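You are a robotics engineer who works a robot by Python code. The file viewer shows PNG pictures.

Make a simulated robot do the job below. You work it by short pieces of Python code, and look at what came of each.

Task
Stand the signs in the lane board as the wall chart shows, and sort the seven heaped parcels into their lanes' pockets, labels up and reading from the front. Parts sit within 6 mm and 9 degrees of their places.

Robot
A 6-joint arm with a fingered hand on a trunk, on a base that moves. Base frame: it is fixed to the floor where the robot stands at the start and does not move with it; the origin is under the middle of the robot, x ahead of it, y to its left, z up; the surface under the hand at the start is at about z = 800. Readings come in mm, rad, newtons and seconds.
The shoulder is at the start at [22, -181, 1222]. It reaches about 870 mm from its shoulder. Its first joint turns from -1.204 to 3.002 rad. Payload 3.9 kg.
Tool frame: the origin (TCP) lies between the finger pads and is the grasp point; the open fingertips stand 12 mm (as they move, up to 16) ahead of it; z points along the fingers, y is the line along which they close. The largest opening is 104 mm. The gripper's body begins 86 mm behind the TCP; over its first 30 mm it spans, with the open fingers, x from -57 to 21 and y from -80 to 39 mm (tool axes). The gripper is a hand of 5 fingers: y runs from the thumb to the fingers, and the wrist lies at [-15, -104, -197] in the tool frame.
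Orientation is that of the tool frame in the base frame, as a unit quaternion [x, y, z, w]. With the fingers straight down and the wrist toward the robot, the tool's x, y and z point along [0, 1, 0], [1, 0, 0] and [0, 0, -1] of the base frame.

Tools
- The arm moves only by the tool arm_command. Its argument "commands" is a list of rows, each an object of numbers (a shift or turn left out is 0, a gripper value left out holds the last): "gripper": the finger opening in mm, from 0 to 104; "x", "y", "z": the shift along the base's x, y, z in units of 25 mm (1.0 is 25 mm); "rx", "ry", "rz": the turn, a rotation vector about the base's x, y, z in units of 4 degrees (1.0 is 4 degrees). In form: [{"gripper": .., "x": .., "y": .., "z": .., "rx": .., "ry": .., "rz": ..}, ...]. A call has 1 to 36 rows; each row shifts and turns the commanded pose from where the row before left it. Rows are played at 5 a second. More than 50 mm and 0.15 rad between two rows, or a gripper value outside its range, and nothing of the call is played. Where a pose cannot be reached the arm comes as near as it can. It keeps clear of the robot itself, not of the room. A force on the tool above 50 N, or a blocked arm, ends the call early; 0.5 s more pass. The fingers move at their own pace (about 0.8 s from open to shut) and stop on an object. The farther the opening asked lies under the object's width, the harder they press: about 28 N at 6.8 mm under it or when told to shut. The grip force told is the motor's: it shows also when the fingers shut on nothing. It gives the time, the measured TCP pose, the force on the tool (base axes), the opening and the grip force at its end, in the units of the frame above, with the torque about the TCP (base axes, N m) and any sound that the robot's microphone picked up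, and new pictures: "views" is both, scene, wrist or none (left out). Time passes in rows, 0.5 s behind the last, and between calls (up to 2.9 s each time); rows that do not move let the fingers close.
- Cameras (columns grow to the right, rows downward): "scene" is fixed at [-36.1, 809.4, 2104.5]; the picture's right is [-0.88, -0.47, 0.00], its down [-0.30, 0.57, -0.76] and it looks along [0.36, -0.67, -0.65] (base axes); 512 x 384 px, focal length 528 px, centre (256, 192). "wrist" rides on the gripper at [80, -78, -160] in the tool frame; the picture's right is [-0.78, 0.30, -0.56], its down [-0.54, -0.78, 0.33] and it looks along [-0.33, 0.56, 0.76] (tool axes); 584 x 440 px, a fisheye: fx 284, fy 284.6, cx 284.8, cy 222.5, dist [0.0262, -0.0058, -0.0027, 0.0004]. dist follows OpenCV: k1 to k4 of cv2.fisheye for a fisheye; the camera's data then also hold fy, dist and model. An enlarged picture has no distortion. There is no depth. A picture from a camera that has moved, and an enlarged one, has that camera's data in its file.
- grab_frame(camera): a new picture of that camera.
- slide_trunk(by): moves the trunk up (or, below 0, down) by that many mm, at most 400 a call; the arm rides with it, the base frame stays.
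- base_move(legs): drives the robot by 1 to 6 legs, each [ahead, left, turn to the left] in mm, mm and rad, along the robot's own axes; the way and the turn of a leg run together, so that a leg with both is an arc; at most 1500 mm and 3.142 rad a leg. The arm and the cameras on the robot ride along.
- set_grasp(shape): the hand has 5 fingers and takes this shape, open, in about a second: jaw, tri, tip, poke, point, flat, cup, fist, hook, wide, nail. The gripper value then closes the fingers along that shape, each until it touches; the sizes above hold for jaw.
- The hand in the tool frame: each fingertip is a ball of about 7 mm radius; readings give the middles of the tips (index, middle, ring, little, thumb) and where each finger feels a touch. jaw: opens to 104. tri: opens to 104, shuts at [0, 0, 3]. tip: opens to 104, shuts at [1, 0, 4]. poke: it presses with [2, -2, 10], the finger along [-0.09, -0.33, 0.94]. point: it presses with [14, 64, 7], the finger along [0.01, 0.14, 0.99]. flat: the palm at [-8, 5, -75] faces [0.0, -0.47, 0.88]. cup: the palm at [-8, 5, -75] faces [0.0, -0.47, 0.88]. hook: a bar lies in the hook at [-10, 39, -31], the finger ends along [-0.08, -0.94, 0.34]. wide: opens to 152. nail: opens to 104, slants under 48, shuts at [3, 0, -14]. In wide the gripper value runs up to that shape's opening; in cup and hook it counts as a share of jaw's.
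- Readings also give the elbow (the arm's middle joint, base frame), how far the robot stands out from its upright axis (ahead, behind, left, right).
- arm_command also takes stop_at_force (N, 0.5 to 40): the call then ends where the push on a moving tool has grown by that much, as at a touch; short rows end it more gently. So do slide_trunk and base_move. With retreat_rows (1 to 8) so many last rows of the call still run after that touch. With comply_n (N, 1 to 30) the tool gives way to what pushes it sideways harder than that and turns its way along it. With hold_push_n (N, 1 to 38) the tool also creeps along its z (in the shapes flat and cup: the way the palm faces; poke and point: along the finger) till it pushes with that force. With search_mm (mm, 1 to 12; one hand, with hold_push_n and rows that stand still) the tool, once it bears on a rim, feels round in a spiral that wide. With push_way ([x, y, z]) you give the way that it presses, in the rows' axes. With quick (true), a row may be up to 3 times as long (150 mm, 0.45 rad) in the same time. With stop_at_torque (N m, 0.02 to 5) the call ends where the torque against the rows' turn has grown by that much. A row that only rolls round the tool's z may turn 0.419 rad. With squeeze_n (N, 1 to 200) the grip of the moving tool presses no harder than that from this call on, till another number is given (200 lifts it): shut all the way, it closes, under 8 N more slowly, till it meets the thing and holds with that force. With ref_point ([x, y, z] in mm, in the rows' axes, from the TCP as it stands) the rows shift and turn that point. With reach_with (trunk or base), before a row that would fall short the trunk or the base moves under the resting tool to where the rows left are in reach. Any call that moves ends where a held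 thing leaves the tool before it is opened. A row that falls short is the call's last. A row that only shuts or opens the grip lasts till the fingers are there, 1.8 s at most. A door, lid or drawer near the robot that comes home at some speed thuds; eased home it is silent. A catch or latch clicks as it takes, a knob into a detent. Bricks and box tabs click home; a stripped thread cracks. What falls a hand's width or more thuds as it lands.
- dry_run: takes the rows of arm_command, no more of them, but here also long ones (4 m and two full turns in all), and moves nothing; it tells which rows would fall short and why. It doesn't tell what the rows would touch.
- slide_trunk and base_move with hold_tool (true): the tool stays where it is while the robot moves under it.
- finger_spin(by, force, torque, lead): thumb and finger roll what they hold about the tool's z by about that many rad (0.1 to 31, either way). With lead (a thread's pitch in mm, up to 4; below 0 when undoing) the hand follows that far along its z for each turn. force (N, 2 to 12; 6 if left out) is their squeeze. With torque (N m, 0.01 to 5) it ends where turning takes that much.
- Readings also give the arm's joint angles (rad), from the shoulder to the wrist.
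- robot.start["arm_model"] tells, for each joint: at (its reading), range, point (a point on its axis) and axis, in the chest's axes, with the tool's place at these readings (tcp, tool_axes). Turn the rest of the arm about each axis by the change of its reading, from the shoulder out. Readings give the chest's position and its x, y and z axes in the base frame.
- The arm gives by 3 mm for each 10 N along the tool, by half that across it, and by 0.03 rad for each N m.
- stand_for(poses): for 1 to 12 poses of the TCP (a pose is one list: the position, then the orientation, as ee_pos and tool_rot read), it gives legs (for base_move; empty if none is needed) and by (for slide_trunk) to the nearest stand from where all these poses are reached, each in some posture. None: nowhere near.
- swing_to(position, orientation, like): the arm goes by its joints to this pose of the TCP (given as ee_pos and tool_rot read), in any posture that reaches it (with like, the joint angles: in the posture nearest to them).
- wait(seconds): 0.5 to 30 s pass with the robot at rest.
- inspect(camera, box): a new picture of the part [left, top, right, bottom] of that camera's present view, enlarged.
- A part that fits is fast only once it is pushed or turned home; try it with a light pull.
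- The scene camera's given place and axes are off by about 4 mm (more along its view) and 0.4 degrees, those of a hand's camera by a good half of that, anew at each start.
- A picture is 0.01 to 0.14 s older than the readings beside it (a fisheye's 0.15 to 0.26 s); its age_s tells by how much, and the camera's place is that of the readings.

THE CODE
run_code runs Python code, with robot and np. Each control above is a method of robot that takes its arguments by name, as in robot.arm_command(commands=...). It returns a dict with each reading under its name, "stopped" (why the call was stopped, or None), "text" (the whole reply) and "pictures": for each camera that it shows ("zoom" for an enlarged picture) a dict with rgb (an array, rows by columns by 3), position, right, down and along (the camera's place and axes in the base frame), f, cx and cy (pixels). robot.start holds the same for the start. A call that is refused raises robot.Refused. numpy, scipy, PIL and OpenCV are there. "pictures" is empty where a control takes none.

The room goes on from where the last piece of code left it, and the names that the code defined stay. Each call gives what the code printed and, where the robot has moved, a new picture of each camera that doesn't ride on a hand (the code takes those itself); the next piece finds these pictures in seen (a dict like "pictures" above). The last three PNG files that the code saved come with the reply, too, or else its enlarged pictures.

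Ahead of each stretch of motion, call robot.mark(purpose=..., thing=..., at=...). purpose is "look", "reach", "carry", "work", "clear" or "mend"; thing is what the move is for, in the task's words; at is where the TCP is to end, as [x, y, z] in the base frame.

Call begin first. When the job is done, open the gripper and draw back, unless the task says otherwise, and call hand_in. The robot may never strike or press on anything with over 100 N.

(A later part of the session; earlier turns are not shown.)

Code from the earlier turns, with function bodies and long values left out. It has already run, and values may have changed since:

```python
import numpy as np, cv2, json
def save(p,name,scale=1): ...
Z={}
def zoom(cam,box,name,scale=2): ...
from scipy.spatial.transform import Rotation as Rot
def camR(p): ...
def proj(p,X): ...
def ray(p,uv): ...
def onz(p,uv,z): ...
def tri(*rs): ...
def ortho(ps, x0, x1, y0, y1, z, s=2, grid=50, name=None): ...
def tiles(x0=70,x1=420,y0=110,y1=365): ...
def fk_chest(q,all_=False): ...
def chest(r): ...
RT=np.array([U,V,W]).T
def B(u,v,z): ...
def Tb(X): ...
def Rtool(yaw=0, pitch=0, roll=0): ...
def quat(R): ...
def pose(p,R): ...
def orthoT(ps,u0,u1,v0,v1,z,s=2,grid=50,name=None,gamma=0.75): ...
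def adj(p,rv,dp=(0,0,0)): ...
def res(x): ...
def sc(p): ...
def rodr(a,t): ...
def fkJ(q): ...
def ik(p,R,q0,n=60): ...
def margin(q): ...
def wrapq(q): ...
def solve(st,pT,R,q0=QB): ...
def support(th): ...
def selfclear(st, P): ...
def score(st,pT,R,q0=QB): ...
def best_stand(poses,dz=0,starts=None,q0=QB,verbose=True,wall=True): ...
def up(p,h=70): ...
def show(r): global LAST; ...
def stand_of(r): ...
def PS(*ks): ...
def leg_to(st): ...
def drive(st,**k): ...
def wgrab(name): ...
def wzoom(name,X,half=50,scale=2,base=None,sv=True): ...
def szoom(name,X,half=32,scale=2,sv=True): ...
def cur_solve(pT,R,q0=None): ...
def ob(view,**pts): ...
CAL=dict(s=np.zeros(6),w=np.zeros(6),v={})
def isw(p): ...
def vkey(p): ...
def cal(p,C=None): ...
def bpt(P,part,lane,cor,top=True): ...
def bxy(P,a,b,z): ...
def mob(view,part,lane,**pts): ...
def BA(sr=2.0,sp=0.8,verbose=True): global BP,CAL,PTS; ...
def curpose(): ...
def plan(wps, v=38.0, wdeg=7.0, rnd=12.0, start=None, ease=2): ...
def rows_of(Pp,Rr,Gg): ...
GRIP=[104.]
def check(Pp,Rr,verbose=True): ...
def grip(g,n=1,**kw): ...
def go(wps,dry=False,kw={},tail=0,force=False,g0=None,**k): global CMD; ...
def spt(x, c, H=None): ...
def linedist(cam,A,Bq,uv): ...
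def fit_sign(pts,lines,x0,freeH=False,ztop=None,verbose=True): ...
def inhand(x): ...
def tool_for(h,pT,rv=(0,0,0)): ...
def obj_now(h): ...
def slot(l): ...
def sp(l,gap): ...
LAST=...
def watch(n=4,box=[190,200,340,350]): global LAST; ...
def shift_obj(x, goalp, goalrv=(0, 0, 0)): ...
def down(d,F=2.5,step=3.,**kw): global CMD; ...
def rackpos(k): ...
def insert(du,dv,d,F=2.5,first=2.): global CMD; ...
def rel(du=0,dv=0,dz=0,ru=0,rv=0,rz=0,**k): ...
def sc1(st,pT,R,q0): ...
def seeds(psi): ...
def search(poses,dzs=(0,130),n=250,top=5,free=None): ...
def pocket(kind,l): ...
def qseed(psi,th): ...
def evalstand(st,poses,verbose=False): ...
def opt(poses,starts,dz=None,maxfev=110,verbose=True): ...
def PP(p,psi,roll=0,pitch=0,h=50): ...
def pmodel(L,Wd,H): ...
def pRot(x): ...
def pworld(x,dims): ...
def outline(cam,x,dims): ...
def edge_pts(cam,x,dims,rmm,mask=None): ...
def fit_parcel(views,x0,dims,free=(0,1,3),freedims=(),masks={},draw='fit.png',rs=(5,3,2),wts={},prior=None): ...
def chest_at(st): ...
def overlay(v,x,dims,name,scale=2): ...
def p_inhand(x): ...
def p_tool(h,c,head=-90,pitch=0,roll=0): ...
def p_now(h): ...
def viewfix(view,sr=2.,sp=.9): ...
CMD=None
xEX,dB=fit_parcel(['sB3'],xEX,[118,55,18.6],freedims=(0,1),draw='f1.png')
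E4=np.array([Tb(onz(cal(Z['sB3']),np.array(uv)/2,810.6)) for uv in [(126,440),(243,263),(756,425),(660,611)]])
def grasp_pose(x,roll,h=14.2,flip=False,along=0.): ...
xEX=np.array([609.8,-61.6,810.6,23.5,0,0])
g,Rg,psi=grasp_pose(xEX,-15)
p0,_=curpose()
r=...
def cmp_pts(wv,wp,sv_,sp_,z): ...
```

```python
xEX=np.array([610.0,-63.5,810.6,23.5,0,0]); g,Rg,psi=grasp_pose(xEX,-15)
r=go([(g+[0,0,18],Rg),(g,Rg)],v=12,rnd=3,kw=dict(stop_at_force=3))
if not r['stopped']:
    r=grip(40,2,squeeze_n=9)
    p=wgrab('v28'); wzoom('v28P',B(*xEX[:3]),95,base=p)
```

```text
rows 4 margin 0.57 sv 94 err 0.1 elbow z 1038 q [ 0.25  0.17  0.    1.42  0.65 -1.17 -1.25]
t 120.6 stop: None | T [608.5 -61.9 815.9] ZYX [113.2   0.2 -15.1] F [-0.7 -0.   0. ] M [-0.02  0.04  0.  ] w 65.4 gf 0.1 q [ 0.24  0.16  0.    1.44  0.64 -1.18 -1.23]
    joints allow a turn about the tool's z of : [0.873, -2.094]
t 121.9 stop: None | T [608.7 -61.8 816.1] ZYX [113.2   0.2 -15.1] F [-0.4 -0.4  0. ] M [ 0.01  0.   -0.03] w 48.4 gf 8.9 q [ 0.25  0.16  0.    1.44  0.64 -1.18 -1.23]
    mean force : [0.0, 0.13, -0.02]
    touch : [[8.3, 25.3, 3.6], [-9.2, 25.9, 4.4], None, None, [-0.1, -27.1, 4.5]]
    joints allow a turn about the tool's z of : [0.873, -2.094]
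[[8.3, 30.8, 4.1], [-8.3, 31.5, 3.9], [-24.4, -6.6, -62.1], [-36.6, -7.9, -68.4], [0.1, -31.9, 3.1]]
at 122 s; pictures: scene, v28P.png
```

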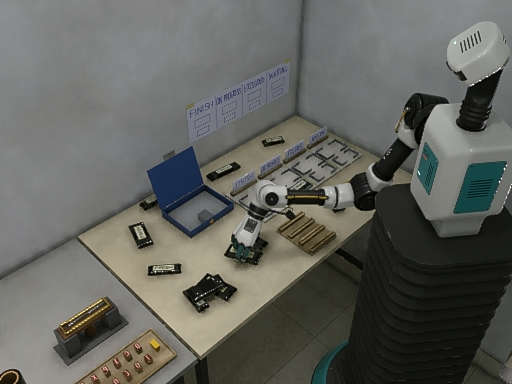

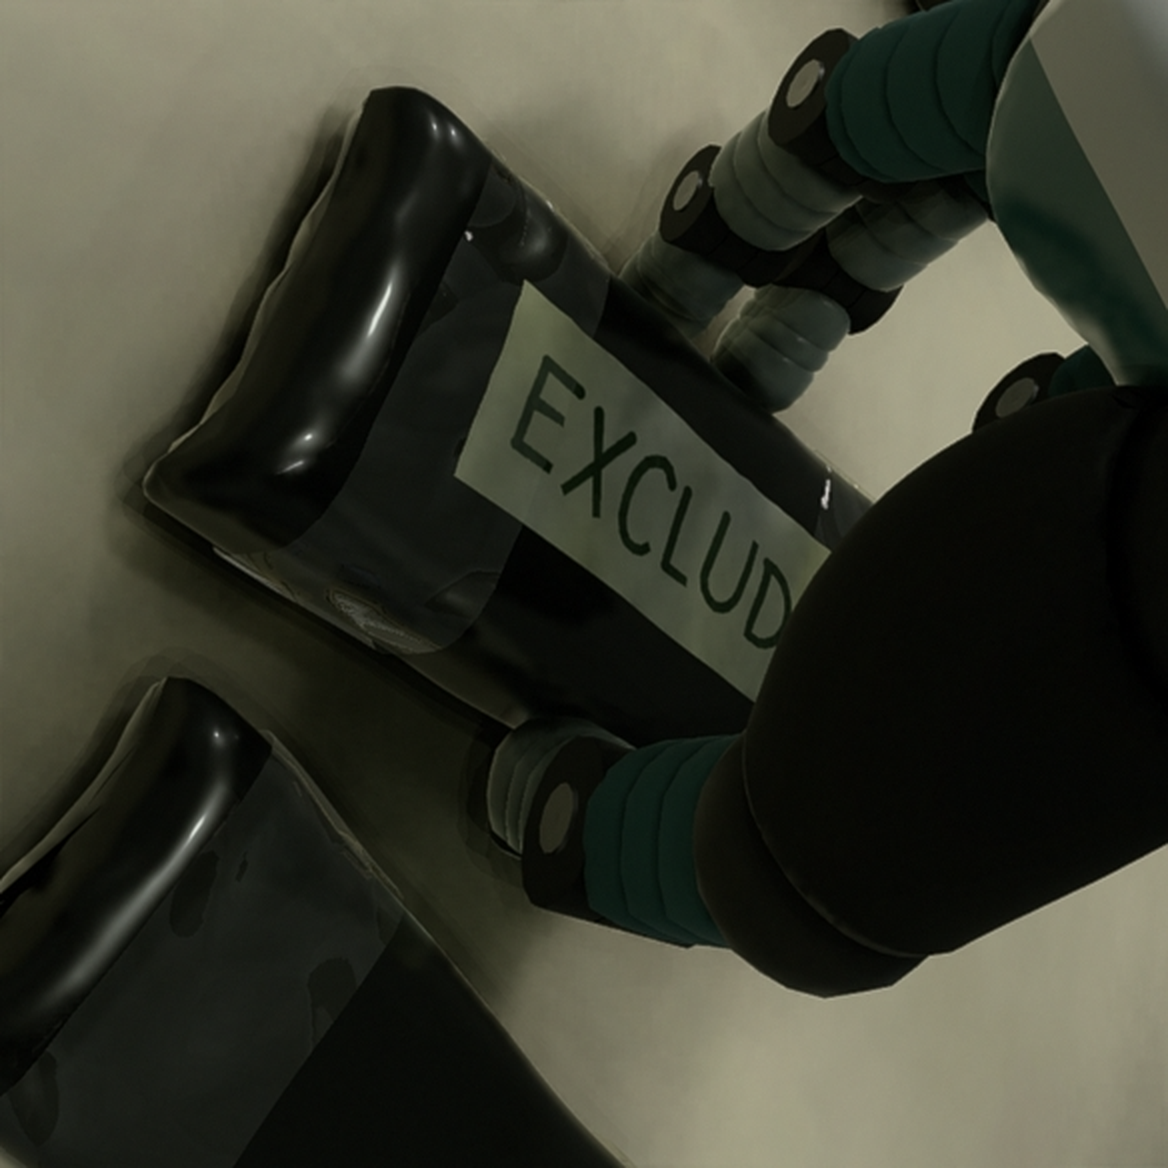

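```python
c=cal(Z['v28P']); Rl=Z['v28P']['R']; el=Z['v28P']['ee']
for nm,uv,xx in (('PIP',(805,85),20),('DIP',(686,190),18),('thumbIP',(558,818),10)):
    o,d=ray(c,np.array(uv)/2); o=Rl.T@(o-el); d=Rl.T@d; print(nm,(o+d*(xx-o[0])/d[0]).round(0))
HP=p_inhand([610.2,-63.0,810.6,23.5,0,0]); print(HP[0])
lab0=np.array([Tb(onz(c,np.array(uv)/2,819.4)) for uv in [(526,280),(455,473)]]); print(lab0)
pk=pocket('big',3); pa,Ra=p_tool(HP,pk+[0,0,9.3+16]); pa=pa+[0.5,2,0]; print(pa)
robot.mark(purpose='carry',thing='EXCLUDED parcel',at=list(B(*(pa-[0,0,16]))))
g,_=CMD
wps=[(g+[0,0,40],None,None,20),((690,-280,864),Rtool(50,0,-15)),((775,-480,860),Ra),(pa+[0,0,14],Ra),(pa,Ra,None,15)]
r=go(wps,rnd=8,wdeg=7.5,tail=1)
if r:
    print(r['fingertips'])
    p=wgrab('v29'); wzoom('v29P',B(*pk)+[0,0,20],105,base=p); szoom('s29P',B(*pk)+[0,0,25],32)
```

```text
PIP [ 20.  37. -40.]
DIP [ 18.  35. -14.]
thumbIP [ 10. -44. -21.]
[ 0.59 -1.67  5.54]
[[572.58 -64.62 819.4 ]
 [584.11 -87.11 819.4 ]]
[ 784.49 -583.92  841.12]
rows 22 margin 0.34 sv 34 err 0.1 elbow z 1032 q [-0.74  1.12  0.    1.44  0.21 -0.72  1.46]
t 127.4 stop: None | T [ 782.8 -583.6  842.4] ZYX [ -0.6   0.1 -14.8] F [-0.1 -0.8 -0.1] M [-0.03  0.01  0.01] w 48.2 gf 9.1 q [-0.79  1.16  0.    1.47  0.2  -0.72  1.54]
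    touch : [[8.9, 26.4, 5.1], [-8.9, 25.7, 3.7], None, None, [-0.2, -26.6, 2.7]]
    joints allow a turn about the tool's z of : [1.92, -0.524]
[[7.9, 30.6, 3.5], [-8.3, 31.5, 3.9], [-25.4, -5.1, -66.3], [-36.8, -5.3, -70.6], [0.2, -32.2, 2.7]]
at 127 s; pictures: scene, v29P.png, s29P.png
```

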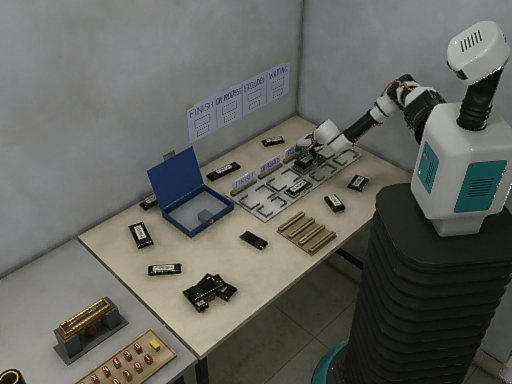

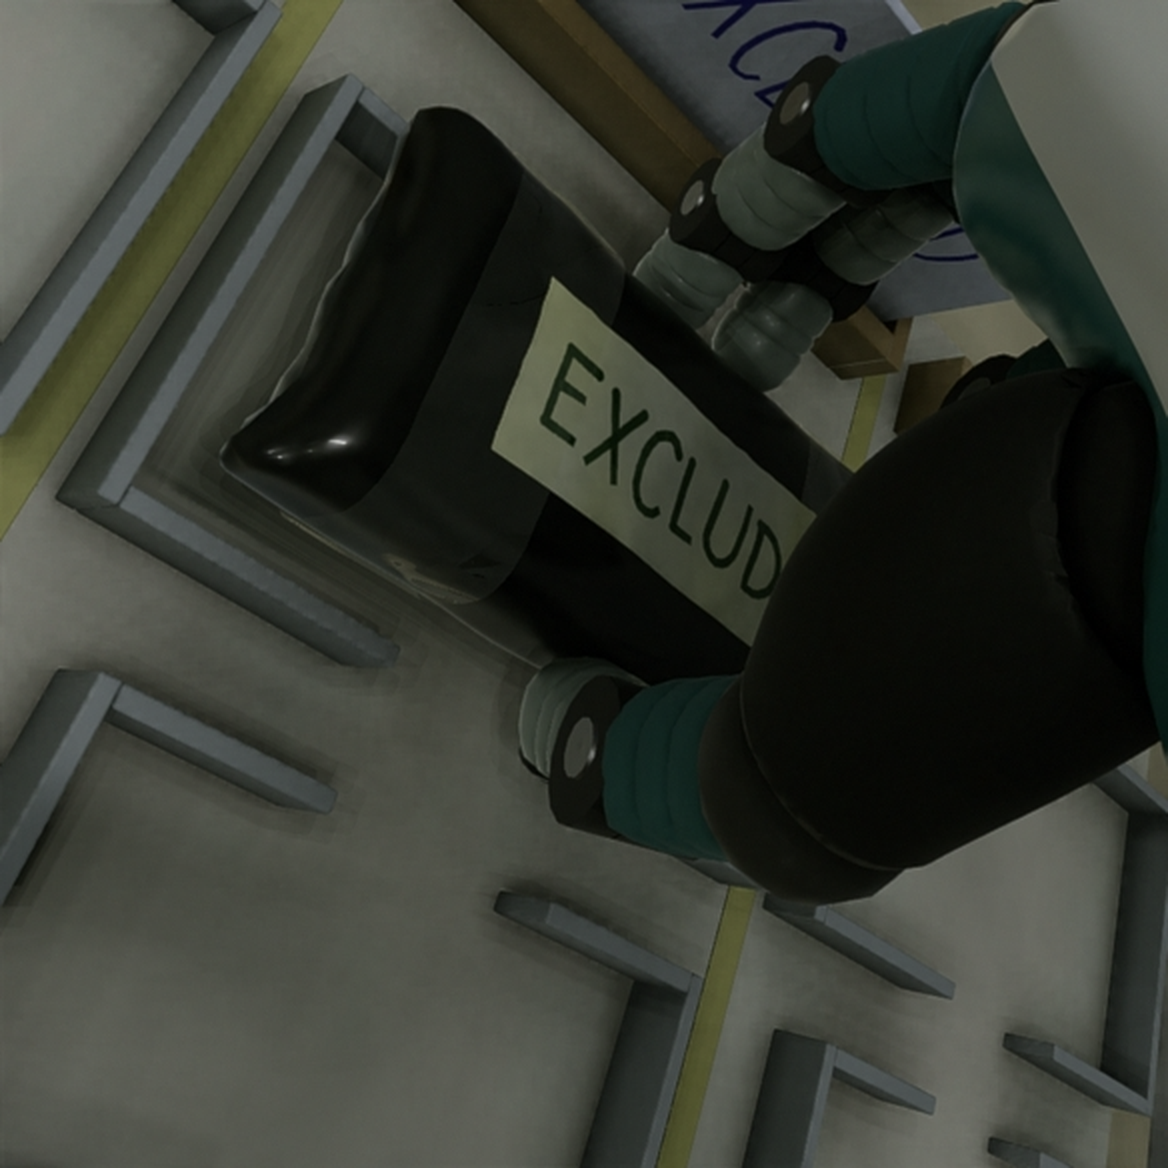

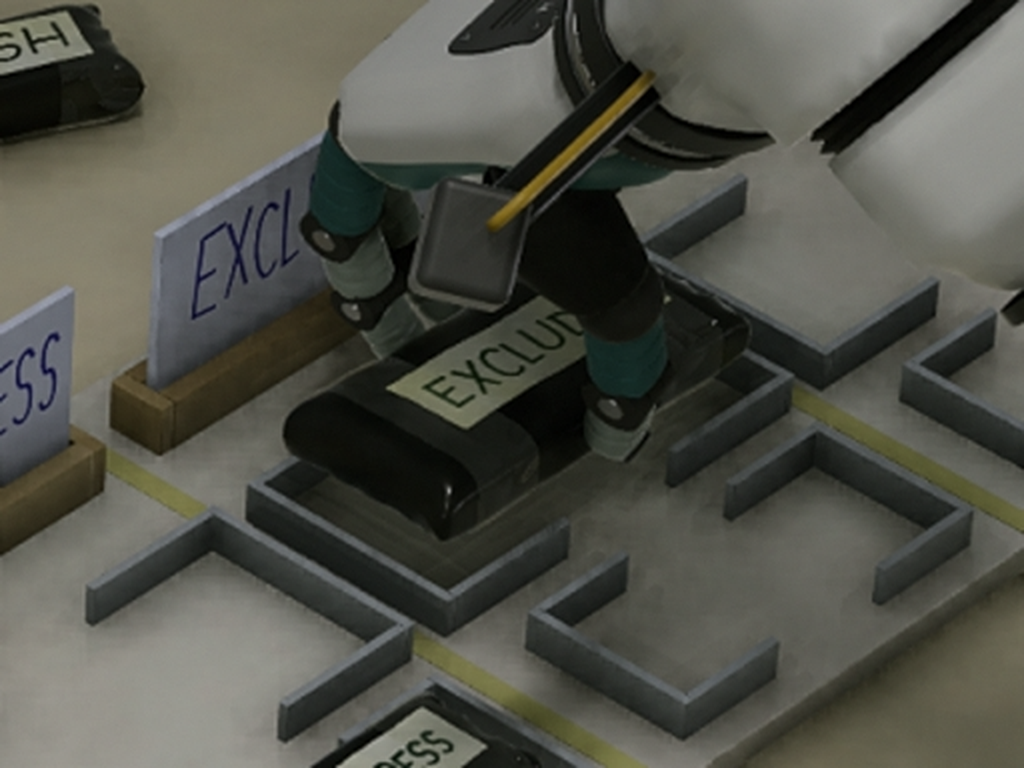

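```python
mob('v29P','big',3,BL=(350,72),FL=(98,497),FLb=(56,497),BLb=(303,96)); mob('v29P','sm',3,BL=(103,671),BLb=(57,670),BR=(703,977)); mob('v29P','sm',4,BL=(826,1043)); mob('v29P','big',4,FR=(1154,1115)); mob('v29P','blk',3,FRb=(838,379))
viewfix('v29P',8,4)
def true_tool(view):
    p=Z[view]; d=CAL['v'].get(vkey(p),np.zeros(6)); Rr_=Rot.from_rotvec(d[:3]*1e-3).as_matrix()
    return Tb(p['position']+d[3:]+Rr_@(p['ee']-p['position'])),Rr_@p['R']
def p_true(h,view):
    p,R=true_tool(view); return np.r_[p+Tb(R@h[0]),Rot.from_matrix(RT.T@R@h[1]).as_euler('ZYX',degrees=True)]
xt=p_true(HP,'v29P'); print('read',p_now(HP),'true',xt,'pocket',pk)
l0=(pRot([0,0,0,23.5,0,0]).inv().apply(lab0-[610.2,-63.0,810.6])); print('label pred',(xt[:3]+pRot(xt).apply(l0)).round(1).tolist())
print('label seen',[Tb(onz(cal(Z['v29P']),np.array(uv)/2,xt[2]+8.8)).round(1).tolist() for uv in [(553,276),(491,448)]])
print('scene',[Tb(onz(cal(Z['s29P']),np.array(uv)/2,xt[2]+8.8)).round(1).tolist() for uv in [(386,387),(464,429)]],[Tb(onz(cal(Z['s29P']),np.array(uv)/2,xt[2])).round(1).tolist() for uv in [(284,436),(447,539),(750,330)]])
```

```text
view rot(T) [ 2.9  -9.19  1.09] shift(T) [-2.46 -2.72 -1.33] res [-2.   1.3 -1.5 -1.3 -0.3  2.5  1.6 -1.4 -0.1  0.3  2.9 -0.2 -0.1  0.1  1.4 -1.2 -2.5  0.7  0.8 -0. ]
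read [ 781.15 -584.44  836.89  -90.25    0.24    0.06] true [ 780.1  -586.67  835.88  -90.18    0.4     0.59] pocket [ 782.3  -586.79  810.32]
label pred [[793.6, -551.6, 845.1], [768.4, -553.2, 844.8]]
label seen [[796.4, -550.3, 844.7], [770.9, -551.9, 844.7]]
scene [[798.3, -551.5, 844.7], [773.3, -552.3, 844.7]] [[810.0, -527.3, 835.9], [753.9, -524.9, 835.9], [757.5, -644.4, 835.9]]
at 127 s; pictures: none, as the robot has not moved
```

```python
r=show(robot.arm_command(commands=[rel(du=-0.3,dv=-0.8,dz=-3)]+[rel(dz=-4)]*4,stop_at_force=2.5)); CMD=None
print(p_now(HP))
p=wgrab('v30'); wzoom('v30P',B(*pk)+[0,0,10],105,base=p,scale=1.5); szoom('s30P',B(*pk)+[0,0,15],32,scale=1.5)
```

```text
t 129.1 stop: stopped in row 5: the force on the tool changed by as much as was asked; the commanded pose now lies on the row's line, as far along as the tool got | T [ 783.8 -584.4  825.7] ZYX [ -0.6   0.2 -14.9] F [ 0.3 -0.6  1.4] M [-0.02  0.04  0.01] w 47.6 gf 9.1 q [-0.68  1.05  0.    1.41  0.18 -0.73  1.4 ]
    touch : [[9.5, 27.1, 5.6], [-8.7, 25.6, 4.2], None, None, [0.9, -27.6, 3.4]]
    joints allow a turn about the tool's z of : [1.745, -0.524]
    stopped in row 5 : the force on the tool changed by as much as was asked; the commanded pose now lies on the row's line, as far along as the tool got
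[ 782.14 -585.28  820.2   -90.25    0.15   -0.  ]
at 129 s; pictures: scene, v30P.png, s30P.png
```

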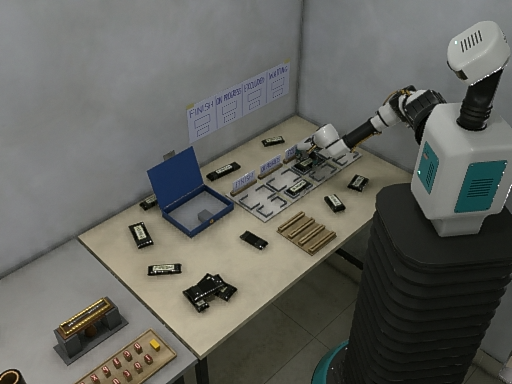

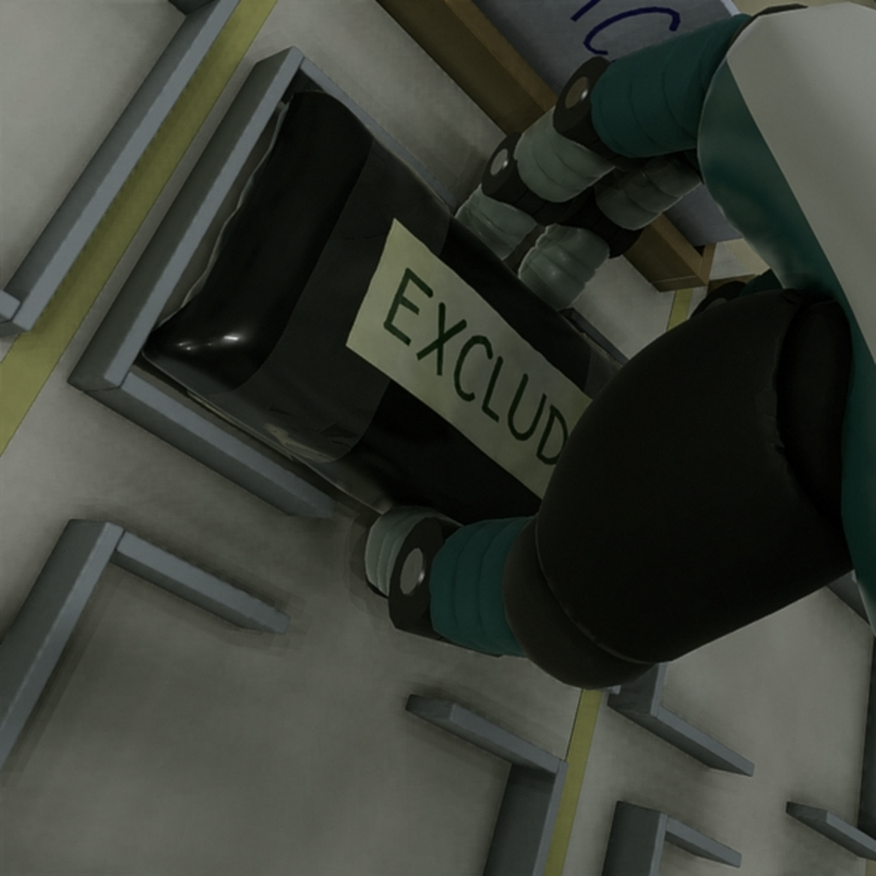

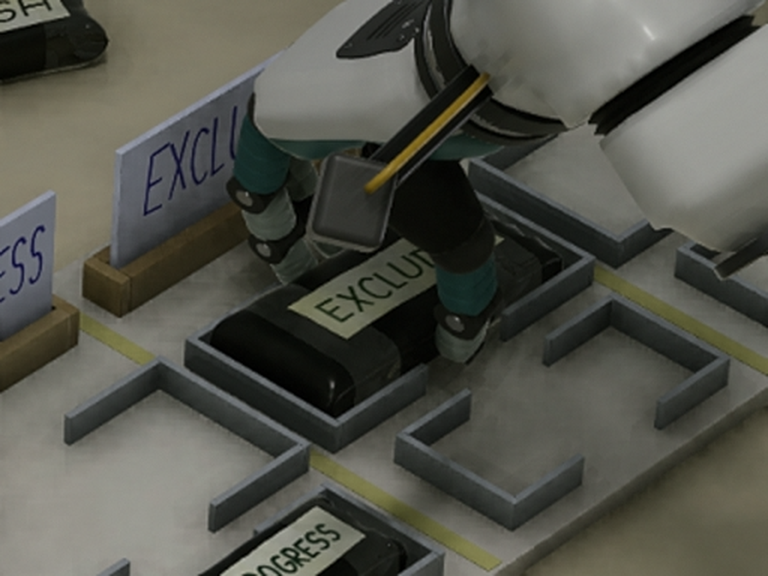

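```python
robot.mark(purpose='clear',thing='EXCLUDED parcel',at=list(B(770,-520,865)))
grip(62,1)
szoom('sB4',B(630,-130,810),22)
xBS,d_=fit_parcel(['sB4'],[630.7,-130.2,810.6,6.6,0,0],[97,38,18.6],freedims=(0,1),draw=None,rs=(3,2))
def trace(st,poses,q0,verbose=True):
    q=np.array(q0); out=[]
    for pT,R in poses:
        q,e,P,sv=solve(st,pT,R,q); cam=np.array(pT)+Tb(R@np.array([80,-78,-160.]))
        out.append([e,margin(q),sv,selfclear(st,P),P[2][2],P[4][2],cam[2]])
        if verbose: print(np.round(pT),q,'e,m,sv,clr,elbz,wrz,camz',np.round(out[-1],1))
    return np.array(out)
st=stand_of(LAST); psi=96.6; d=np.array([np.cos(np.radians(6.6)),np.sin(np.radians(6.6)),0]); A0=np.array([631,-131,813.])-11*d
fl=[(A0+[0,0,35],Rtool(psi,0,-50)),(A0,Rtool(psi,0,-50)),(A0+[0,0,40],Rtool(psi,0,-20)),(A0+[0,0,65],Rtool(psi,0,20)),(A0+[0,0,60],Rtool(psi,0,55)),(A0+40*d+[0,0,35],Rtool(psi,0,50)),(A0+75*d,Rtool(psi,0,30))]
trace(st,fl,qseed(psi,st[2]));
```

```text
t 130.4 stop: None | T [ 783.9 -584.4  825.3] ZYX [ -0.6   0.2 -14.9] F [ 0.   0.2 -0.4] M [ 0.02  0.02 -0.03] w 63.6 gf 0.1 q [-0.68  1.05  0.    1.41  0.17 -0.73  1.4 ]
    mean force : [0.17, 0.14, 0.47]
    joints allow a turn about the tool's z of : [1.745, -0.524]
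[[9.1, 38.1, 3.9], [-9.1, 37.4, 3.5], [-24.9, -8.5, -57.0], [-35.9, -7.8, -63.2], [-0.1, -39.1, 3.3]]
parcel [ 630.7 -130.5  810.6    6.7    0.     0. ] dims [96.3 39.5 18.6] n {'sB4': 106} mad 0.27
[ 620. -132.  848.] [-0.18  0.02  0.    1.73 -0.04 -0.53 -1.04] e,m,sv,clr,elbz,wrz,camz [   0.     0.4   62.7   25.7 1017.   986.2  889.6]
[ 620. -132.  813.] [-0.16  0.01  0.    1.6  -0.05 -0.41 -1.03] e,m,sv,clr,elbz,wrz,camz [   0.     0.4   48.2   25.1 1016.6  951.2  854.6]
[ 620. -132.  853.] [-0.01  0.24  0.    1.78  0.46 -1.07 -0.87] e,m,sv,clr,elbz,wrz,camz [   0.     0.6   89.2   98.6 1026.3 1043.5  976. ]
[ 620. -132.  878.] [ 0.33  0.44  0.    1.38  1.11 -1.5  -0.7 ] e,m,sv,clr,elbz,wrz,camz [   0.     0.5   81.2  168.5 1075.4 1058.3 1055.7]
[ 620. -132.  873.] [ 0.71  0.41  0.    0.58  1.31 -1.86 -0.8 ] e,m,sv,clr,elbz,wrz,camz [  52.     0.2   16.9  194.3 1137.9  993.3 1030.3]
[ 660. -128.  848.] [ 0.72  0.4   0.    0.58  1.24 -1.84 -0.89] e,m,sv,clr,elbz,wrz,camz [  88.4    0.2   17.   194.8 1139.4  998.9 1012.1]
[ 695. -124.  813.] [ 0.71  0.39  0.    0.58  1.09 -1.56 -1.09] e,m,sv,clr,elbz,wrz,camz [  62.     0.4   18.4  191.8 1137.3 1000.5  991.6]
at 130 s; pictures: scene, sB4.png
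```

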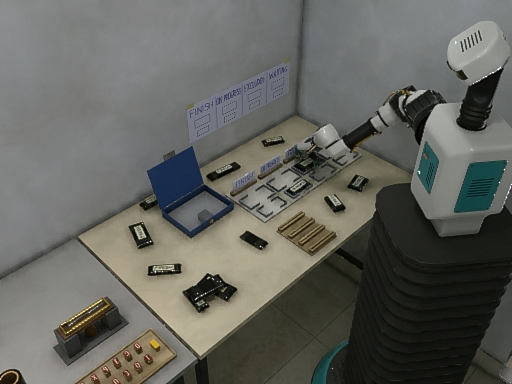

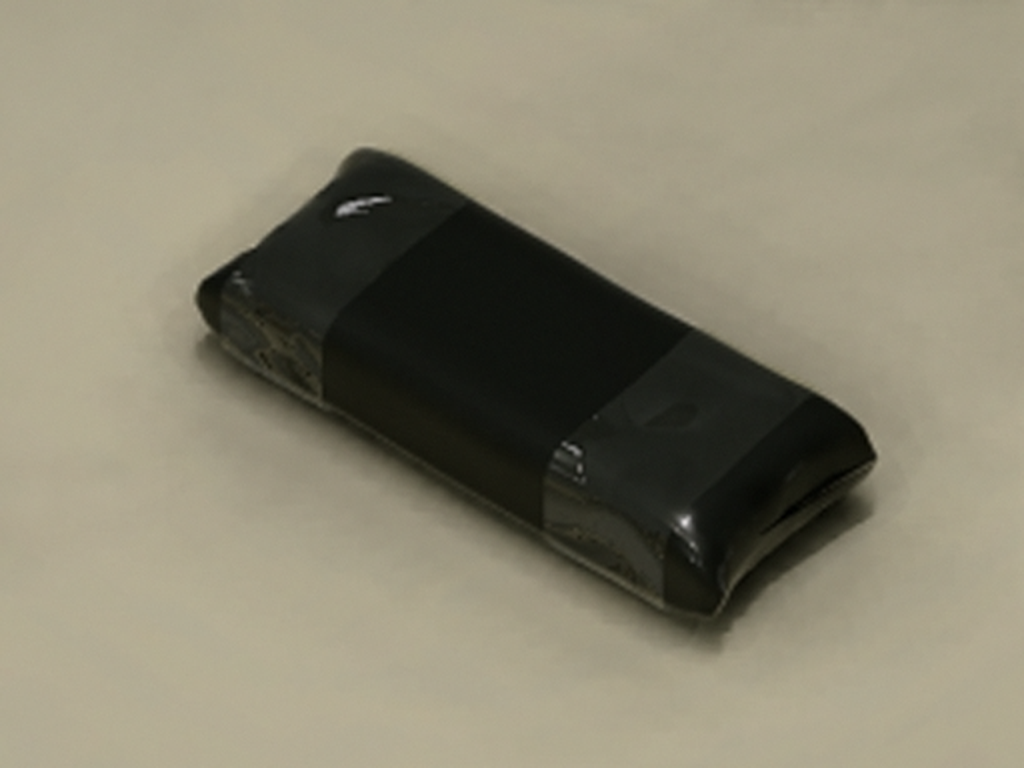

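```python
for r0 in (-45,-40,-35,-30):
    print('pick',r0,trace(st,[(A0,Rtool(psi,0,r0))],qseed(psi,st[2]),False).round(1))
for r0 in (35,25):
    print('pick far end',r0,trace(st,[(A0+22*d,Rtool(psi,0,r0))],qseed(psi,st[2]),False).round(1))
for r0 in (-45,-30,0,30):
    print('pick -83',r0,trace(st,[(A0,Rtool(-83.4,0,r0))],qseed(-83,st[2]),False).round(1))
for ps1 in (0,30,60):
  for c in ((600,-120),(640,-100),(560,-100),(680,-130)):
    xd=Tb(Rtool(ps1)@np.array([1,0,0.])); c=np.array([*c,813.])
    o=trace(st,[(c+70*xd+[0,0,55],Rtool(ps1,0,65)),(c+30*xd+[0,0,35],Rtool(ps1,0,50)),(c,Rtool(ps1,0,33)),(c,Rtool(ps1,0,-10)),(c,Rtool(ps1+180,0,-20))],qseed(ps1,st[2]),False)
    o2=trace(st,[(c,Rtool(ps1-180,0,0))],qseed(ps1-180,st[2]),False); o3=trace(st,[(c,Rtool(ps1+180,0,-20))],qseed(ps1+180,st[2]),False)
    print(ps1,c[:2],'flip e',o[:3,0].max().round(),'min m,sv,clr',o[:3,1:4].min(0).round(2),'regrasp',o[3,:4].round(1),'rev+',o3[0,:4].round(1),'rev-',o2[0,:4].round(1))
```

```text
pick -45 [[   0.     0.4   62.2   34.  1016.5  963.   869.6]]
pick -40 [[   0.1    0.5   72.3   44.2 1016.8  973.7  884.1]]
pick -35 [[   0.1    0.5   79.1   55.2 1017.6  983.2  898.2]]
pick -30 [[   0.     0.5   83.3   66.8 1019.2  991.3  911.6]]
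pick far end 35 [[  32.6    0.2   14.   210.8 1174.6  977.6  990. ]]
pick far end 25 [[   0.     0.6   34.2  174.8 1109.7  985.5  991.8]]
pick -83 -45 [[  90.4    0.    10.6  178.6 1189.3 1014.5  869.6]]
pick -83 -30 [[  52.1    0.    10.6  175.8 1191.8 1017.7  911.6]]
pick -83 0 [[   0.     0.2   50.6   81.8 1100.5 1010.2  973. ]]
pick -83 30 [[   0.1    0.2   73.     3.6 1058.   976.3  991.6]]
0 [ 600. -120.] flip e 0.0 min m,sv,clr [ 0.4   7.87 21.31] regrasp [ 0.   0.2 94.6  0. ] rev+ [  0.1   0.2  58.9 137. ] rev- [  0.1   0.2  24.  148.8]
0 [ 640. -100.] flip e 0.0 min m,sv,clr [ 0.44 11.28 34.92] regrasp [ 0.   0.3 89.1  9.1] rev+ [  1.3   0.3   6.2 183.2] rev- [ 35.    0.2  19.9 160.9]
0 [ 560. -100.] flip e 1.0 min m,sv,clr [0.29 0.   0.  ] regrasp [ 0.   0.1 93.8  0. ] rev+ [  0.    0.2  73.8 108. ] rev- [  0.    0.1  46.3 114.3]
0 [ 680. -130.] flip e 0.0 min m,sv,clr [ 0.56 19.88 72.39] regrasp [ 0.   0.4 89.5 37.3] rev+ [ 23.9  -0.   26.5 232.2] rev- [ 52.9   0.2   2.8 191.1]
30 [ 600. -120.] flip e 0.0 min m,sv,clr [  0.64  42.1  100.4 ] regrasp [ 0.1  0.3 84.5  0. ] rev+ [  1.9  -0.    7.9 167.1] rev- [  9.5  -0.2  30.  207.2]
30 [ 640. -100.] flip e 0.0 min m,sv,clr [  0.67  41.73 108.53] regrasp [ 0.1  0.4 84.2  6.8] rev+ [ 44.5  -0.1  18.2 207.8] rev- [ 50.7   0.1   9.5 163.2]
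30 [ 560. -100.] flip e 0.0 min m,sv,clr [ 0.52 46.75 59.79] regrasp [ 0.1  0.2 81.3  0. ] rev+ [  0.    0.1  37.3 125.4] rev- [  0.1   0.2  16.7 132.6]
30 [ 680. -130.] flip e 0.0 min m,sv,clr [  0.79  39.98 145.32] regrasp [ 0.1  0.5 86.2 44. ] rev+ [ 60.1  -0.   21.6 222.7] rev- [ 60.5   0.   10.  198.1]
60 [ 600. -120.] flip e 0.0 min m,sv,clr [  0.8   63.77 149.23] regrasp [ 0.2  0.4 90.3 25.5] rev+ [ 29.4   0.1   6.8 158.5] rev- [ 10.   -0.1   0.8 151.3]
60 [ 640. -100.] flip e 0.0 min m,sv,clr [  0.79  52.21 150.61] regrasp [ 0.1  0.5 89.5 41.6] rev+ [ 61.9   0.1   3.6 181.3] rev- [ 43.8  -0.   13.3 182.3]
60 [ 560. -100.] flip e 0.0 min m,sv,clr [  0.7   66.96 119.42] regrasp [ 0.2  0.3 87.7  0. ] rev+ [ 18.2   0.1   2.2 152.8] rev- [  0.1  -0.1  19.2 116.9]
60 [ 680. -130.] flip e 0.0 min m,sv,clr [  0.74  37.52 177.84] regrasp [ 0.1  0.6 89.2 82.3] rev+ [ 73.6   0.1   8.4 197.4] rev- [ 47.3  -0.1  19.7 201.1]
at 130 s; pictures: none, as the robot has not moved
```

```python
xBS=np.array([631.2,-131.5,810.6,6.7,0,0]); d=np.array([np.cos(np.radians(6.7)),np.sin(np.radians(6.7)),0])
Rg=Rtool(96.7,0,-33); pin=xBS[:3]-27*d; g=pin-Tb(Rg@np.array([0.5,-0.8,3.6])); print(g)
robot.mark(purpose='reach',thing='small parcel lying label down',at=list(B(*g)))
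p0,_=curpose()
wps=[(p0+[0,0,30],None,None,18),((770,-470,862),Rtool(10,0,-15)),((680,-270,866),Rtool(60,0,-22)),(g+[0,0,32],Rg)]
go(wps+[(g,Rg)],rnd=8,wdeg=8,dry=True)
```

```text
[ 602.76 -134.04  813.89]
rows 18 margin 0.31 sv 30 err 0.1 elbow z 1062 q [-0.11  0.09  0.    1.71  0.22 -0.77 -1.  ]
every row is in reach
fingertips at the last pose, as now bent (base frame): [[537.0, -270.0, 806.0], [552.0, -273.0, 816.0], [523.0, -314.0, 876.0], [529.0, -315.0, 887.0], [529.0, -347.0, 812.0]]
at 130 s; pictures: scene
```

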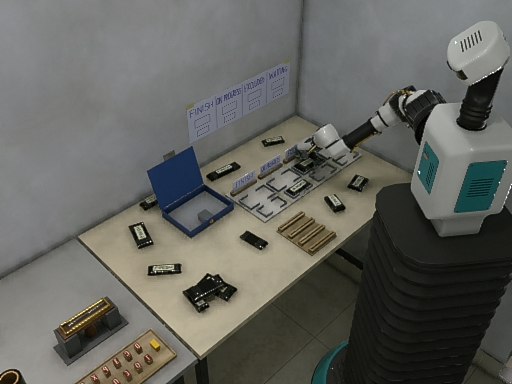

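```python
r=go(wps,rnd=8,wdeg=8)
r=show(robot.set_grasp(shape='tip')); GRIP[0]=104.; print(r['fingertips'])
p=wgrab('v31'); wzoom('v31P',B(*xBS[:3]),100,base=p); szoom('s31P',B(*xBS[:3])+[0,0,30],36)
```

```text
rows 18 margin 0.32 sv 30 err 0.1 elbow z 1055 q [-0.12  0.1   0.    1.82  0.21 -0.87 -0.97]
t 135.0 stop: None | T [ 599.5 -136.7  846.2] ZYX [ 96.5   0.  -33. ] F [-0.3  0.3  1.3] M [-0.03 -0.01  0.02] w 63.6 gf 0.0 q [-0.13  0.1   0.    1.84  0.2  -0.87 -0.96]
    joints allow a turn about the tool's z of : [0.349, -2.269]
t 135.9 stop: None | T [ 599.4 -136.7  846.3] ZYX [ 96.5   0.  -33. ] F [ 0.2  0.1 -0.1] M [0.01 0.01 0.02] w 89.9 gf 0.2 q [-0.13  0.1   0.    1.84  0.2  -0.87 -0.96]
[[-0.4, 58.0, 1.9], [-9.9, -2.9, -45.3], [-25.3, -7.4, -54.8], [-36.3, -7.8, -61.5], [-0.2, -59.0, 0.4]]
at 137 s; pictures: scene, v31P.png, s31P.png
```

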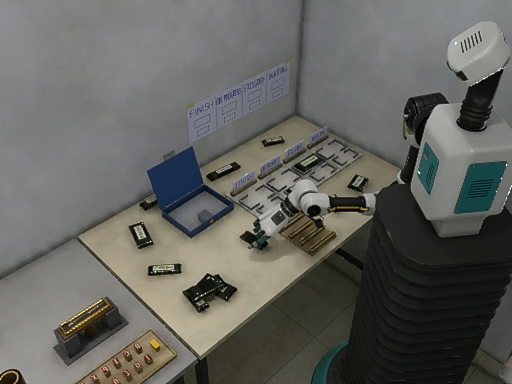

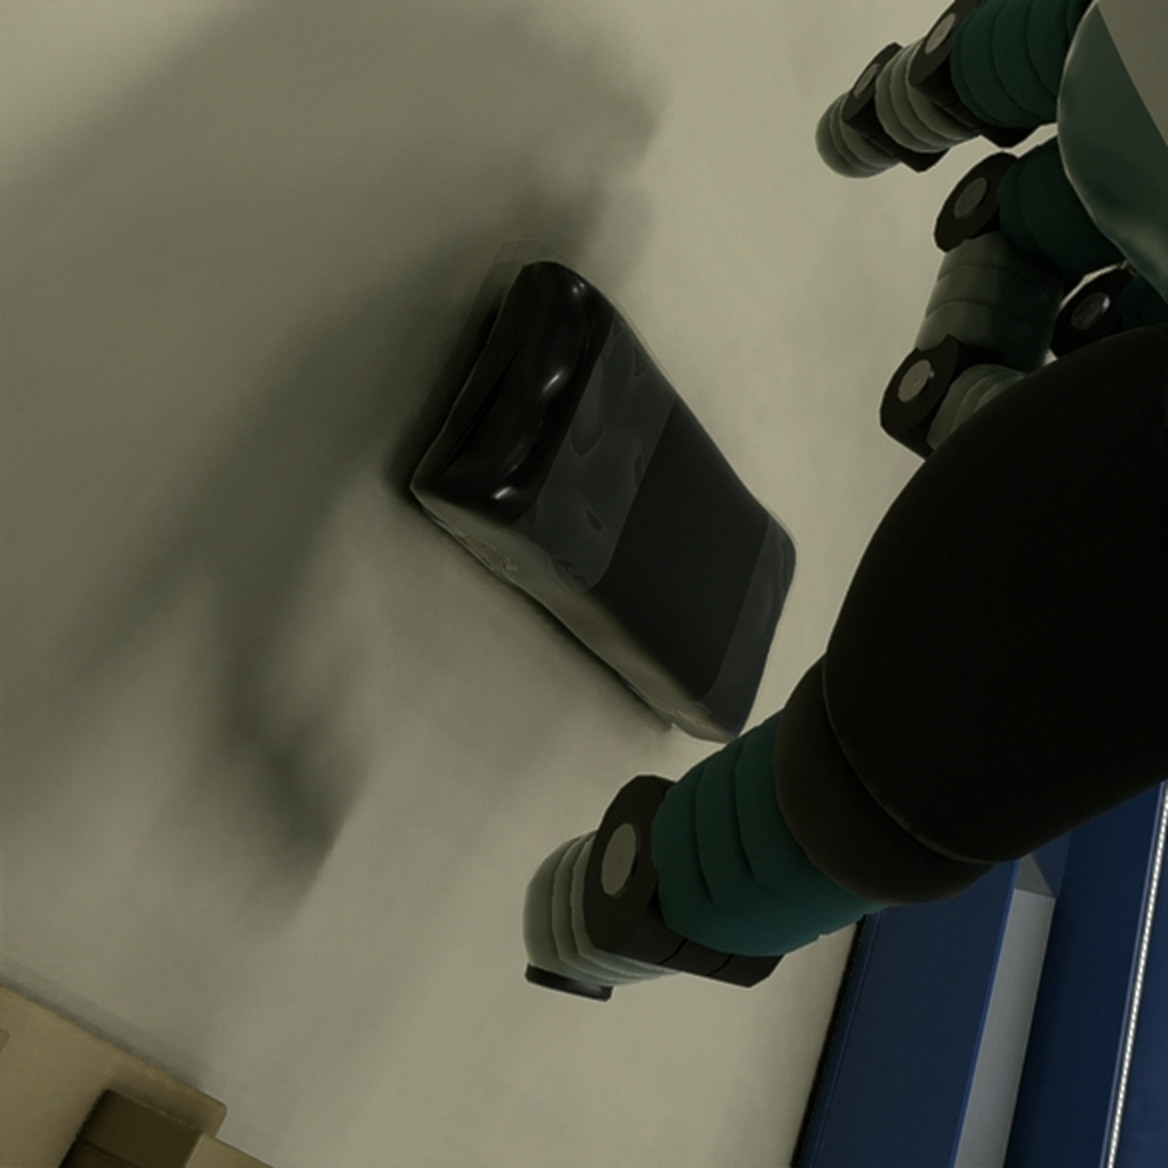

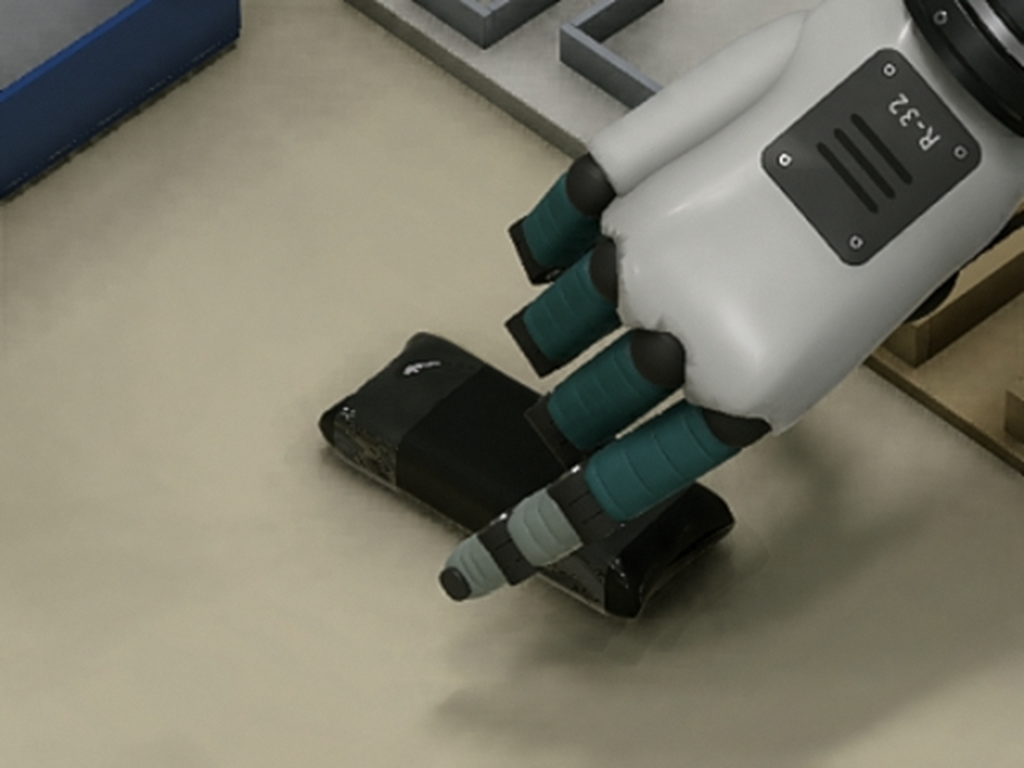

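```python
x,_=fit_parcel(['v31P'],xBS,[96.3,39,18.6],draw='f1.png',rs=(5,3,2))
cmp_pts('v31P',[(541,262),(410,486),(796,550)],'sB4',[(714,614),(877,458),(195,298)],811)
c=cal(Z['v31P']); Rl=Z['v31P']['R']; el=Z['v31P']['ee']
for nm,uv,xx in (('midDIP',(917,380),-1),('midPIP',(970,197),-1)):
    o,dd=ray(c,np.array(uv)/2); o=Rl.T@(o-el); dd=Rl.T@dd; print(nm,(o+dd*(xx-o[0])/dd[0]).round(0))
```

```text
parcel [ 627.8 -135.   810.6    7.1    0.     0. ] dims [96.3 39.  18.6] n {'v31P': 59} mad 0.28
[[580.5, -121.6, 580.2, -116.9, 0.3, -4.7], [580.9, -160.5, 585.6, -156.0, -4.7, -4.5], [684.6, -103.8, 679.3, -107.4, 5.3, 3.5]]
mean wrist-scene [ 0.32 -1.9 ]
midDIP [ -1.   3. -31.]
midPIP [ -1.  31. -32.]
at 137 s; pictures: f1.png
```

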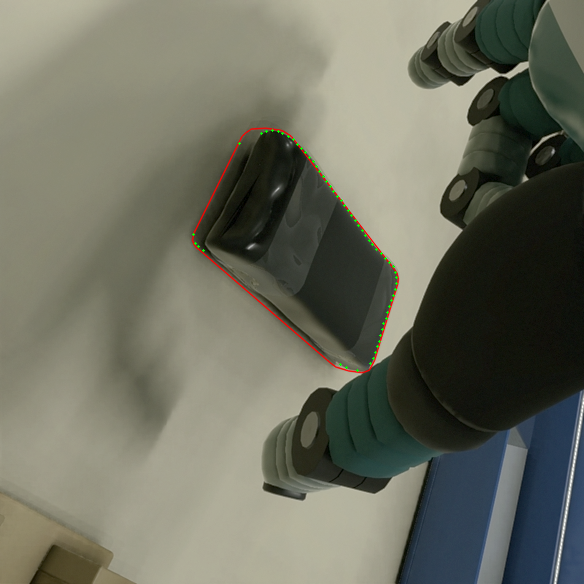

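```python
xBS=np.array([629.5,-134.2,810.6,6.9,0,0]); pin=xBS[:3]-31.5*d+[0,0,0.2]; g=pin-Tb(Rg@np.array([0.,-0.8,3.2])); print(g)
CMD=None
r=go([(g+[0,0,15],Rg),(g,Rg)],v=10,rnd=3,g0=56,kw=dict(stop_at_force=3)); print(r['fingertips'])
if not r['stopped']:
    r=grip(22,2,squeeze_n=6)
    p=wgrab('v32'); wzoom('v32P',B(*g),90,base=p); szoom('s32P',B(*xBS[:3])+[0,0,10],30)
```

```text
[ 596.39 -137.28  813.48]
rows 5 margin 0.49 sv 82 err 0.2 elbow z 9999 q [-0.13  0.09  0.    1.73  0.22 -0.77 -1.  ]
t 141.0 stop: None | T [ 599.  -135.4  813.7] ZYX [ 97.   -0.1 -32.9] F [-0.3 -0.3 -0.6] M [-0.01 -0.    0.01] w 54.3 gf 0.0 q [-0.12  0.09  0.    1.73  0.22 -0.78 -1.01]
    joints allow a turn about the tool's z of : [0.349, -2.443]
[[0.3, 34.4, 4.2], [-9.1, -4.5, -47.3], [-26.4, -7.0, -55.9], [-36.3, -7.8, -61.5], [-0.1, -36.4, 2.9]]
t 142.3 stop: None | T [ 598.8 -135.5  813.7] ZYX [ 97.   -0.1 -32.9] F [0.  0.3 0.8] M [ 0.03 -0.02  0.  ] w 35.4 gf 6.0 q [-0.13  0.09  0.    1.73  0.22 -0.78 -1.  ]
    mean force : [0.0, 0.13, -0.02]
    touch : [[-0.5, 17.8, 2.8], None, None, None, [-0.2, -19.8, 3.9]]
    joints allow a turn about the tool's z of : [0.349, -2.443]
[[0.8, 23.1, 4.2], [-8.9, -4.7, -53.3], [-25.2, -7.7, -60.7], [-36.0, -8.7, -66.7], [0.2, -25.9, 3.3]]
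at 142 s; pictures: scene, v32P.png, s32P.png
```

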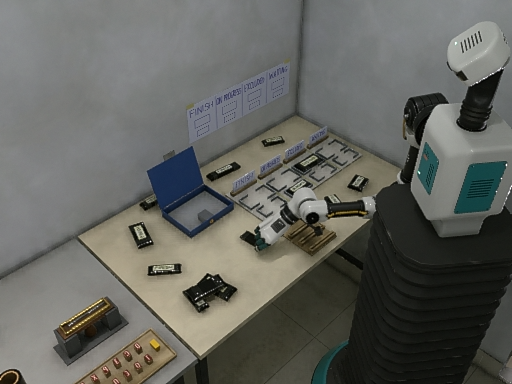

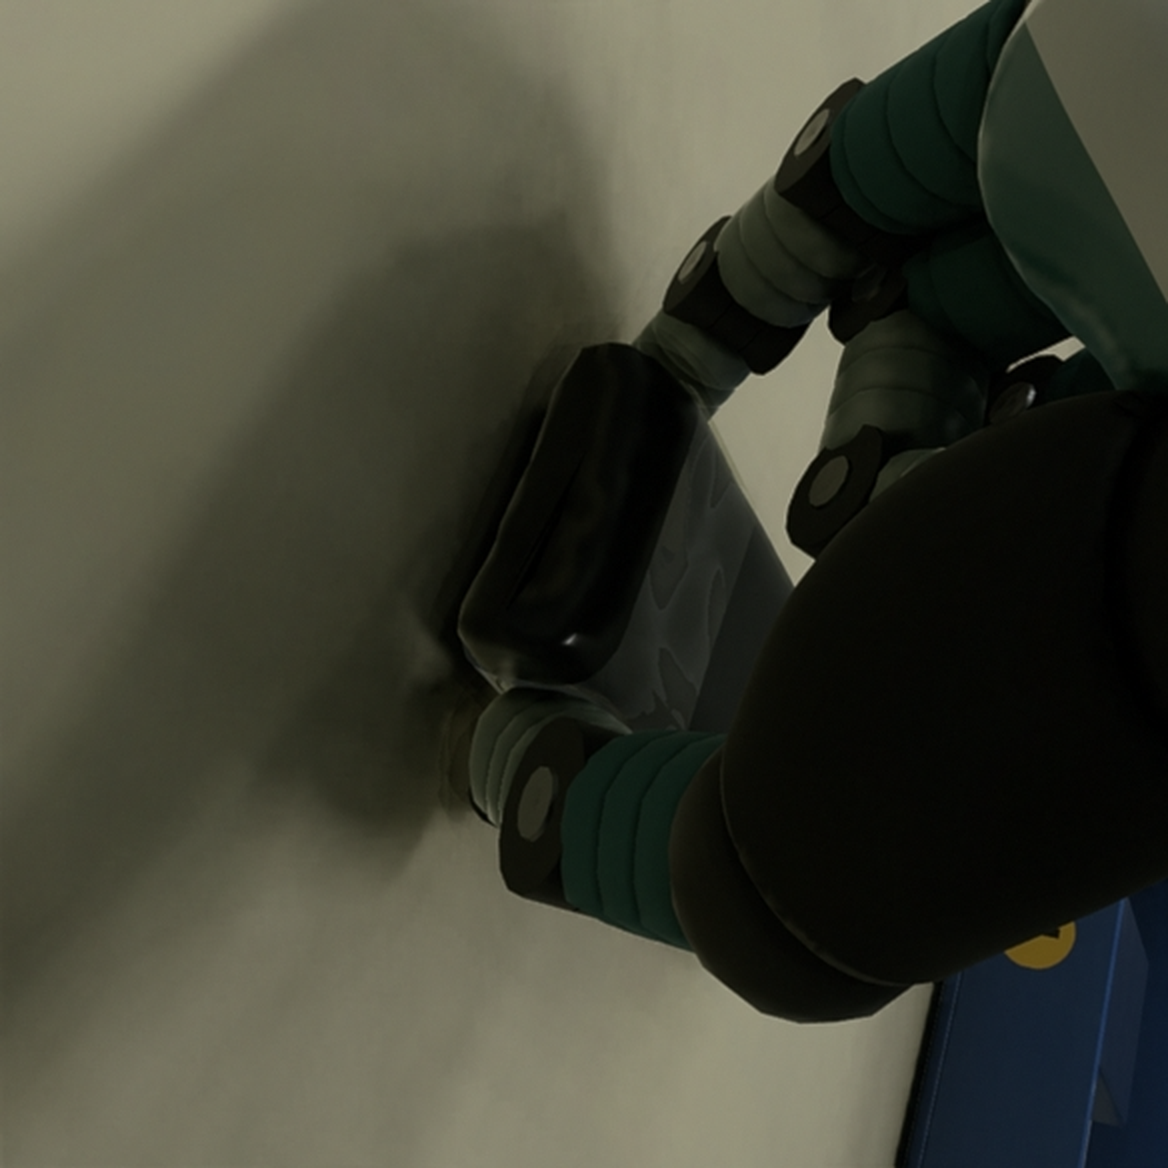

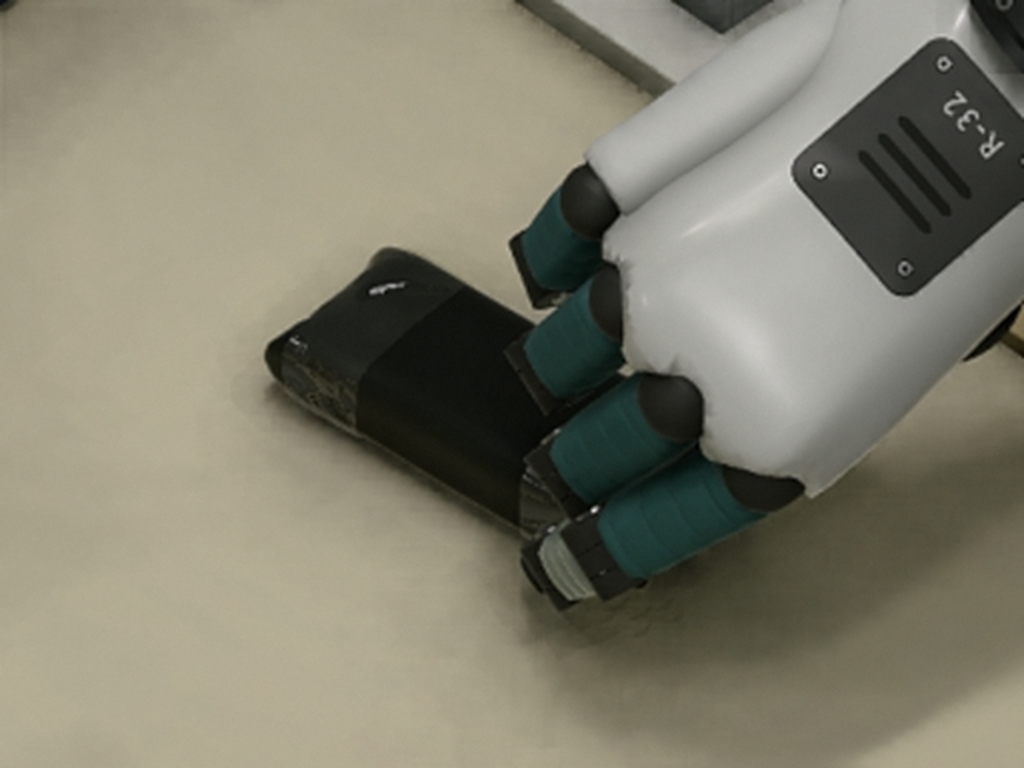

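```python
robot.mark(purpose='work',thing='small parcel lying label down: turn it over',at=list(B(630,-105,890)))
p0,R0_=CMD; Lp=81.
wps=[]
for b in (15,30,45,60,75,90):
    t=b/90; br=np.radians(b); R=Rtool(96.7-36.7*t**1.5,0,-33+b)
    z=810.8+(Lp*np.sin(br)+9.3*np.cos(br)-9.3)+4
    pc=np.array([pin[0]+32*(1-np.cos(br)),pin[1]+30*(1-np.cos(br)),z]); wps.append((pc-Tb(R@np.array([0.,-0.8,3.2])),R))
r=go(wps,v=22,wdeg=6,rnd=3,tail=1)
if r:
    print(r['fingertips'])
    p=wgrab('v33'); wzoom('v33P',np.array(LAST['ee_pos'])+[0,0,-30],100,base=p); szoom('s33P',np.array(LAST['ee_pos'])+[0,0,-30],32)
```

```text
rows 18 margin 0.49 sv 55 err 0.2 elbow z 1029 q [ 0.32  0.55  0.    1.11  1.64 -1.2  -0.28]
t 147.2 stop: None | T [ 636.9 -107.9  887.8] ZYX [60.2 -0.3 56.8] F [-0.1  0.1 -0.3] M [0.01 0.01 0.02] w 35.4 gf 6.4 q [ 0.31  0.55  0.    1.13  1.63 -1.19 -0.27]
    touch : [[-0.6, 18.7, 3.1], None, None, None, [0.2, -20.6, 2.7]]
    joints allow a turn about the tool's z of : [2.094, -0.349]
[[0.8, 23.1, 4.2], [-8.8, -3.5, -58.2], [-24.8, -4.1, -65.9], [-37.0, -5.0, -70.8], [1.4, -24.9, 3.1]]
at 147 s; pictures: scene, v33P.png, s33P.png
```

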